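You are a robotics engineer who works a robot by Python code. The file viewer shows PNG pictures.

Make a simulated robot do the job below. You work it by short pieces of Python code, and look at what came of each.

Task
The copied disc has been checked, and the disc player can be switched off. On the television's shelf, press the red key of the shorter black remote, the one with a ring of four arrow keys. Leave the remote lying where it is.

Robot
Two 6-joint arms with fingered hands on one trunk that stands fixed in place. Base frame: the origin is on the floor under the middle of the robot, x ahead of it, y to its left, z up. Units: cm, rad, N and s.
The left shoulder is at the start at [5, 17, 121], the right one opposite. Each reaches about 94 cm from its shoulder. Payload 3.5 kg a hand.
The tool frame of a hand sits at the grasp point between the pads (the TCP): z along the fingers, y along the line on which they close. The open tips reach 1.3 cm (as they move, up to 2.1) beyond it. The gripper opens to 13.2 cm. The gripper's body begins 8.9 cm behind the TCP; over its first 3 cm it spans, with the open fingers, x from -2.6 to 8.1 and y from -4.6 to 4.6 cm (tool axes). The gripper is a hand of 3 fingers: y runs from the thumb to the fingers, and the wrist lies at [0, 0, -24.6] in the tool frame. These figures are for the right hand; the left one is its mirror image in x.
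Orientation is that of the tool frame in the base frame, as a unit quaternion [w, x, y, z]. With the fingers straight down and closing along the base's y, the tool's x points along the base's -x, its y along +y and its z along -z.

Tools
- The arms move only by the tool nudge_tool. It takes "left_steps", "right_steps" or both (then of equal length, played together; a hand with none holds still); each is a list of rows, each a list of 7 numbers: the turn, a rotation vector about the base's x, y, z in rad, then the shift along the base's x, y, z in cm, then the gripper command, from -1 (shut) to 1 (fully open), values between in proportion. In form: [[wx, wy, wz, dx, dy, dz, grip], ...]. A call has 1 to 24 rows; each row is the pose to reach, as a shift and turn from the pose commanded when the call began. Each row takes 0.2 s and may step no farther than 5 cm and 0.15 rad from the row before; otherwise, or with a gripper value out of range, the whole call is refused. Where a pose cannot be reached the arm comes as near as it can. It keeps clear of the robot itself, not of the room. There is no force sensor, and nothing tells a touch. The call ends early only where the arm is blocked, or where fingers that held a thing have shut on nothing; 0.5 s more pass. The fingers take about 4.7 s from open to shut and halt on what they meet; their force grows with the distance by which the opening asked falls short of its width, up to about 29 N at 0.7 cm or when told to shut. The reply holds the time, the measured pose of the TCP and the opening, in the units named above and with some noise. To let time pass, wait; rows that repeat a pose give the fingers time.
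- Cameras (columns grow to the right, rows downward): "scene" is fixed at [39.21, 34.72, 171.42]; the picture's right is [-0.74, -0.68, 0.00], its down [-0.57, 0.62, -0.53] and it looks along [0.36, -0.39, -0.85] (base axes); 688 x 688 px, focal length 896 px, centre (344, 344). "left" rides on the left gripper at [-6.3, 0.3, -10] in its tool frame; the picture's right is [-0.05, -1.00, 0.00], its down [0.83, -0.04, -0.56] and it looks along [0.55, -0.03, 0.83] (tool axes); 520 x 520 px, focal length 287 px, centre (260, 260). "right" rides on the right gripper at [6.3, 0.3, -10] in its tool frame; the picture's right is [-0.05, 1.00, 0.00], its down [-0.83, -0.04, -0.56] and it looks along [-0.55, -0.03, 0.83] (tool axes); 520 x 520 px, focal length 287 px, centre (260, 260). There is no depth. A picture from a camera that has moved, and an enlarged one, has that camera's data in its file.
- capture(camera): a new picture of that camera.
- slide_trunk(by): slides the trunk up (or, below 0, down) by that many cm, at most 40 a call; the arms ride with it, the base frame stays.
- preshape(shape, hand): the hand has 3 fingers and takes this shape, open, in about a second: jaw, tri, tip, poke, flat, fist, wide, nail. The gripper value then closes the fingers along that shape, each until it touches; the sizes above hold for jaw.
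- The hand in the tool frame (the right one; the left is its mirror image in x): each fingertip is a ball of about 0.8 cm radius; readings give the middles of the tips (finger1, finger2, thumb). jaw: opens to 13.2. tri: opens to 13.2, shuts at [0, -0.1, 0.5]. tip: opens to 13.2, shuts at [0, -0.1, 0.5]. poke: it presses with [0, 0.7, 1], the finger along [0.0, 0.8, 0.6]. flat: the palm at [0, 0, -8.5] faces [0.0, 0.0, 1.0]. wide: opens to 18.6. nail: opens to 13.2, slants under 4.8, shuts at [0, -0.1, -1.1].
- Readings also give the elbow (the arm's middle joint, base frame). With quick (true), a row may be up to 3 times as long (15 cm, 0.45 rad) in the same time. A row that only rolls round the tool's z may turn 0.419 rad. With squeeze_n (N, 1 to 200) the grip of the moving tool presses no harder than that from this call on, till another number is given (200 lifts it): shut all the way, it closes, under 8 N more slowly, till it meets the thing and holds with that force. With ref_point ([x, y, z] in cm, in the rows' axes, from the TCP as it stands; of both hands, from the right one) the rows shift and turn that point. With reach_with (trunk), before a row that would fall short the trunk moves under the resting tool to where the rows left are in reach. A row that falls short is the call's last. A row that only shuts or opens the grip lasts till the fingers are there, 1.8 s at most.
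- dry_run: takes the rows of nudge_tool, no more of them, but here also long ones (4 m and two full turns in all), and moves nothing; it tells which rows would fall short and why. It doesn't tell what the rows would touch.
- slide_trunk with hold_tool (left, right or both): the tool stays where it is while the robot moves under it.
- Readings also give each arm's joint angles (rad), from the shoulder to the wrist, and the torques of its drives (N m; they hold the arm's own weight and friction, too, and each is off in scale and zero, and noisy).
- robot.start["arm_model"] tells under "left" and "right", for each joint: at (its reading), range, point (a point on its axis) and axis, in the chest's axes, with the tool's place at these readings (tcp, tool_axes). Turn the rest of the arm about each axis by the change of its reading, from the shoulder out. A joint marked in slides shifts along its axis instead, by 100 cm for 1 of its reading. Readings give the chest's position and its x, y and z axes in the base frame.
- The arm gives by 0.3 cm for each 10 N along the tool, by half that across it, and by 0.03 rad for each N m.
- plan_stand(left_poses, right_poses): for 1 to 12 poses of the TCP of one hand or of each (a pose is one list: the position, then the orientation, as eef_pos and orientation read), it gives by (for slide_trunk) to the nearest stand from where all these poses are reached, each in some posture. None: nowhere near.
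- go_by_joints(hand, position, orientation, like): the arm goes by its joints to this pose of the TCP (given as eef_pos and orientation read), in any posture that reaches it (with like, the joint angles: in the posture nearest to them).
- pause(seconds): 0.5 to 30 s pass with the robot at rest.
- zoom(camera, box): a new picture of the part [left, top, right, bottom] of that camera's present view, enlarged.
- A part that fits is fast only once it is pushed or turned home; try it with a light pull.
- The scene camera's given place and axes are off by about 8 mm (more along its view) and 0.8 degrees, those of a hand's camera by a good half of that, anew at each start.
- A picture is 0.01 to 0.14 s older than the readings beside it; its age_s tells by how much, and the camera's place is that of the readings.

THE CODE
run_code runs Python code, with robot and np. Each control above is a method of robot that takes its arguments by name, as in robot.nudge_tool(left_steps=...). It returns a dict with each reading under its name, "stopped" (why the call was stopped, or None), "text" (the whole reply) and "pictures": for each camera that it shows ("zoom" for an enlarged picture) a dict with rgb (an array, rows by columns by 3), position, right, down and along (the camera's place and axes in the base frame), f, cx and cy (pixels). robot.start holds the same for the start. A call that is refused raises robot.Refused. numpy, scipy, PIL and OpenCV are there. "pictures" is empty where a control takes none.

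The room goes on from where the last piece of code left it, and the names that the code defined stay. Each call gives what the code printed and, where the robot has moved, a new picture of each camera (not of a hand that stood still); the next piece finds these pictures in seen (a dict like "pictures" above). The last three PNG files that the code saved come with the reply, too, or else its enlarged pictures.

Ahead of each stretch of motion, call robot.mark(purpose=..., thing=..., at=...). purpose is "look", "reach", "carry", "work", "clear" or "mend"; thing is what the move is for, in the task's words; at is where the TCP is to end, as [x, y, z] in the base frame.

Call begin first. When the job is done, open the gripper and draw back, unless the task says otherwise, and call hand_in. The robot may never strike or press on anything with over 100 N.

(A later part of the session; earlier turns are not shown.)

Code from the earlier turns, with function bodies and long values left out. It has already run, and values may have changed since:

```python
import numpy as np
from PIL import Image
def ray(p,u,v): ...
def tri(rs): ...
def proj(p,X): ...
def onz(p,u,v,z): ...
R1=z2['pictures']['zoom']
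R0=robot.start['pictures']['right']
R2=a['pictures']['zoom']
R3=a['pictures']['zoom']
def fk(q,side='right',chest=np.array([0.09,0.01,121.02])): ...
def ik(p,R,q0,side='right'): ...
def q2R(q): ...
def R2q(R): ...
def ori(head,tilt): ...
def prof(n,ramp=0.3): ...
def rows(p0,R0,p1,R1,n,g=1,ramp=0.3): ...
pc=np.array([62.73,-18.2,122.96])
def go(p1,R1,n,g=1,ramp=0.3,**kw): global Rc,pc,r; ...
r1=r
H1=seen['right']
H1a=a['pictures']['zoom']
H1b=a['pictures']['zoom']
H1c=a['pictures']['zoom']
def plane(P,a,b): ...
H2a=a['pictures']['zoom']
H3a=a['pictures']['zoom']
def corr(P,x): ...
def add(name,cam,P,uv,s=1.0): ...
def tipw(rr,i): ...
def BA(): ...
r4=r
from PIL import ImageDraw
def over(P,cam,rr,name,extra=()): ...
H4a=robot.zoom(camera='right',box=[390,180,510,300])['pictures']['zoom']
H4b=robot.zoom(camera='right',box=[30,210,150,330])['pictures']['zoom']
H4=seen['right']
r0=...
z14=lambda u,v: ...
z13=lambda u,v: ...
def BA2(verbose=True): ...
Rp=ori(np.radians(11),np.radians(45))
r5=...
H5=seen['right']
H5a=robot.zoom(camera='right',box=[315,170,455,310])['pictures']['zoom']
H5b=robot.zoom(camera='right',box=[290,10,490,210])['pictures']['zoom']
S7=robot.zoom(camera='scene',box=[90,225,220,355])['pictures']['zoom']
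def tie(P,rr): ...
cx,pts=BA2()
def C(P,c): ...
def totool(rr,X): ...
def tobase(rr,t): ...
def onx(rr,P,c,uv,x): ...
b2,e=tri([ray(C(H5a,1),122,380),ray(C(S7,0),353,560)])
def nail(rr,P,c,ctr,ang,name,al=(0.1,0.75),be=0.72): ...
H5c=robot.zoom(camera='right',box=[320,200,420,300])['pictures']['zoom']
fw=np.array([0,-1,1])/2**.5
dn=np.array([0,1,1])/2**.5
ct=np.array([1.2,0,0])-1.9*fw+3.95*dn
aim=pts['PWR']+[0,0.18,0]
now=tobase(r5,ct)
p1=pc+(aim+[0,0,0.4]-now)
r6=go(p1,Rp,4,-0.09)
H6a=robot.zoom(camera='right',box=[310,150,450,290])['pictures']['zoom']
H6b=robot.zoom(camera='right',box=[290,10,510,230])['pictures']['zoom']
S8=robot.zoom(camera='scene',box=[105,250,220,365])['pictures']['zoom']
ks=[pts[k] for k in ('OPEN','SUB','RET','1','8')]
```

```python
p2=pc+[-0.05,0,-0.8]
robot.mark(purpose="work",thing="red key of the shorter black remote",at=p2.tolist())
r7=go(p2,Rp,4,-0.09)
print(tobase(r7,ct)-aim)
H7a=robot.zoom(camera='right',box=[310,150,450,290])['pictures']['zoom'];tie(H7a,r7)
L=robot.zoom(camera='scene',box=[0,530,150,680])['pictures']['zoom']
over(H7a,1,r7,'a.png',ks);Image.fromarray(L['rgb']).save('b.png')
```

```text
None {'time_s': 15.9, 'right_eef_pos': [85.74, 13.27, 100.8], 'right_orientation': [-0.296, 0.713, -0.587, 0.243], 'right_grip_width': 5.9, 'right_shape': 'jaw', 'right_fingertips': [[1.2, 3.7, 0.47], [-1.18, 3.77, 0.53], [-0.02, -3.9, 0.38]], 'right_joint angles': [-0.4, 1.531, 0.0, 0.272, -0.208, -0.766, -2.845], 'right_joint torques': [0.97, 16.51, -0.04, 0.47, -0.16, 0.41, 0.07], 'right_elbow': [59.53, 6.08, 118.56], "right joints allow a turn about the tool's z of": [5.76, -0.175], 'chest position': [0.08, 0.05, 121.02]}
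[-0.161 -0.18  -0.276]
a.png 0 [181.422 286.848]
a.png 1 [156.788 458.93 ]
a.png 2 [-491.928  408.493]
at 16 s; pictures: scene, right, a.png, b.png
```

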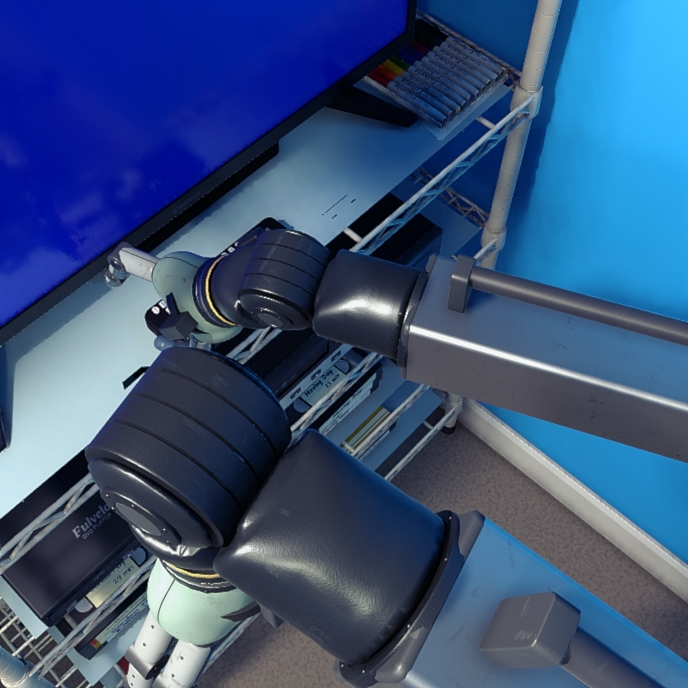

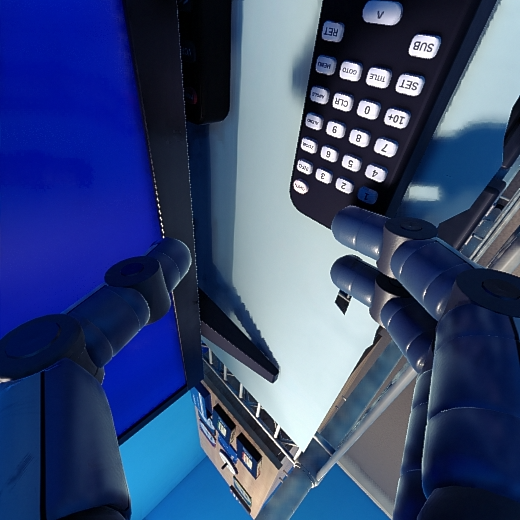

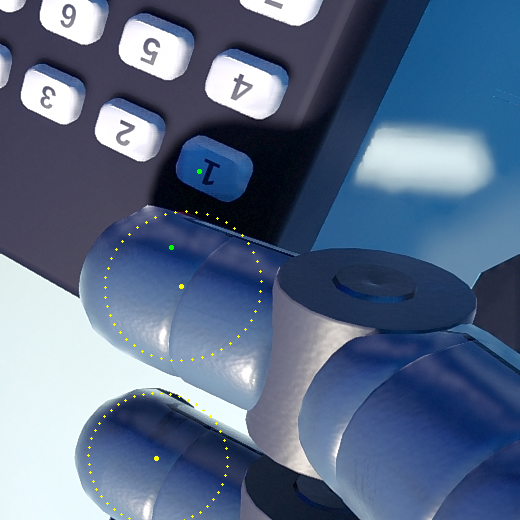

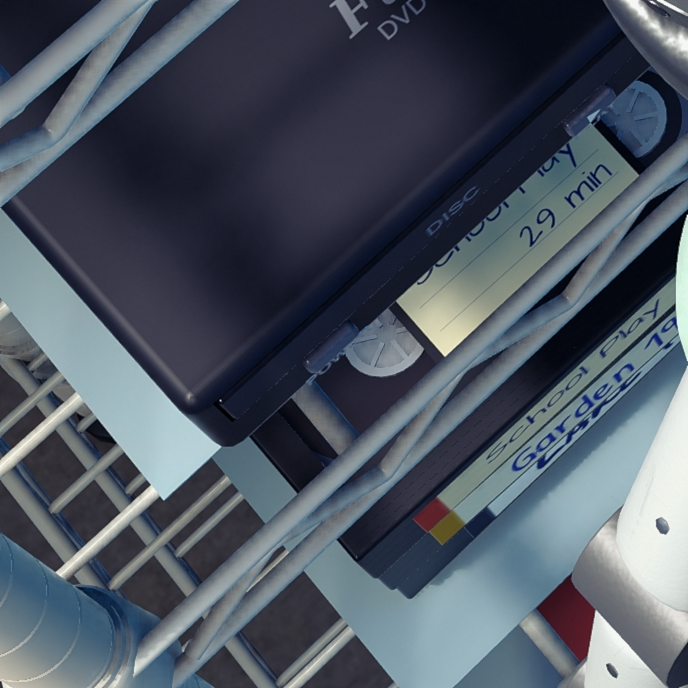

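```python
D=np.array([-14,-4,12.])
robot.mark(purpose="clear",thing="shorter black remote",at=(pc+D).tolist())
rw=[]
for s in prof(14,0.25):
    b=3*(1-s)**2*s*np.array([0,0,5.])+3*(1-s)*s*s*np.array([-3,-1,9.])+s**3*D
    rw.append([0,0,0,*map(float,b),-0.09 if b[2]<2.0 else 1])
r=robot.nudge_tool(right_steps=rw);pc=pc+D
print(r['stopped'],r['right_eef_pos'],r['right_grip_width'])
a=robot.zoom(camera='scene',box=[125,195,315,385])
a=robot.zoom(camera='scene',box=[0,470,218,688])
```

```text
None [71.67, 9.43, 112.68] 13.03
at 19 s; pictures: scene, right, 057_zoom.png, 058_zoom.png
```

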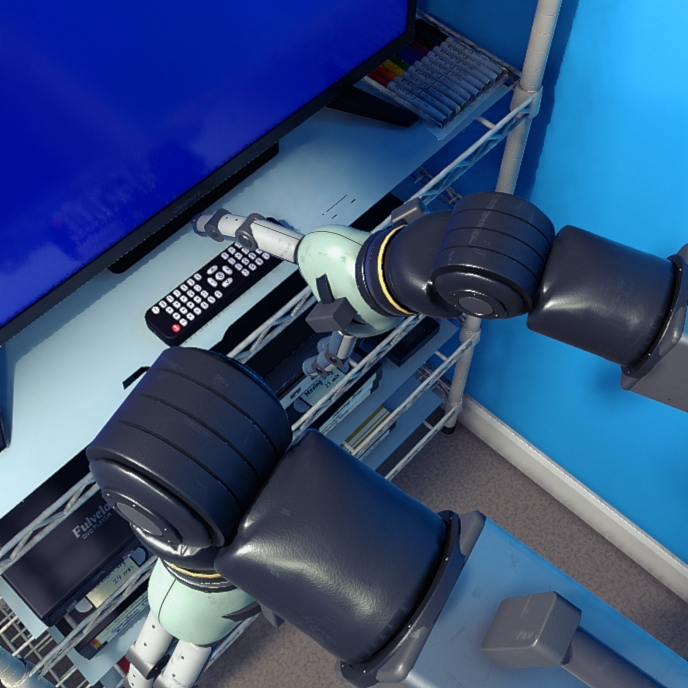

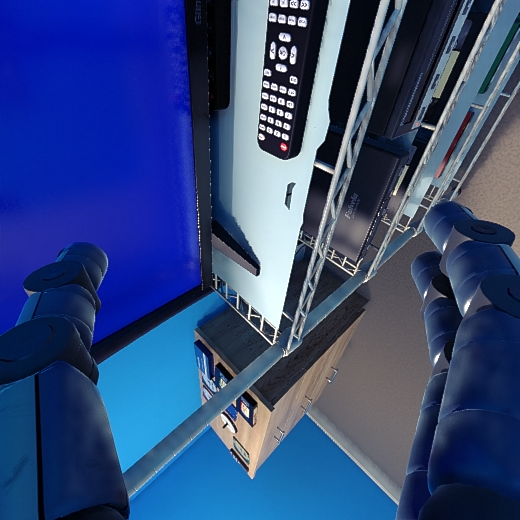

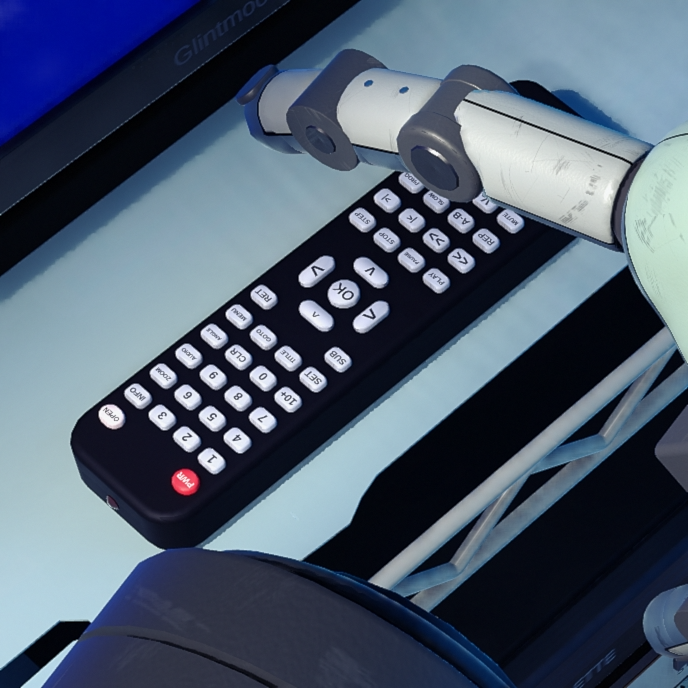

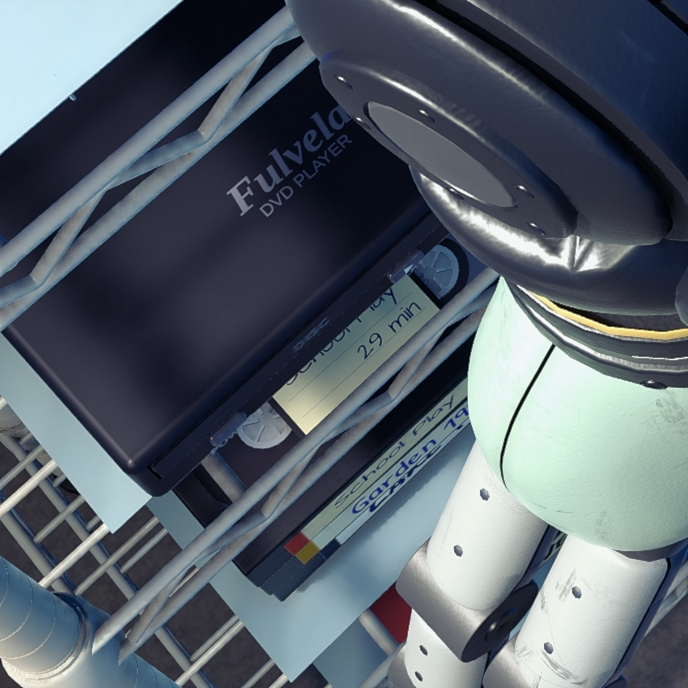

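Request:
hand_in()

```text
Handed in.
```

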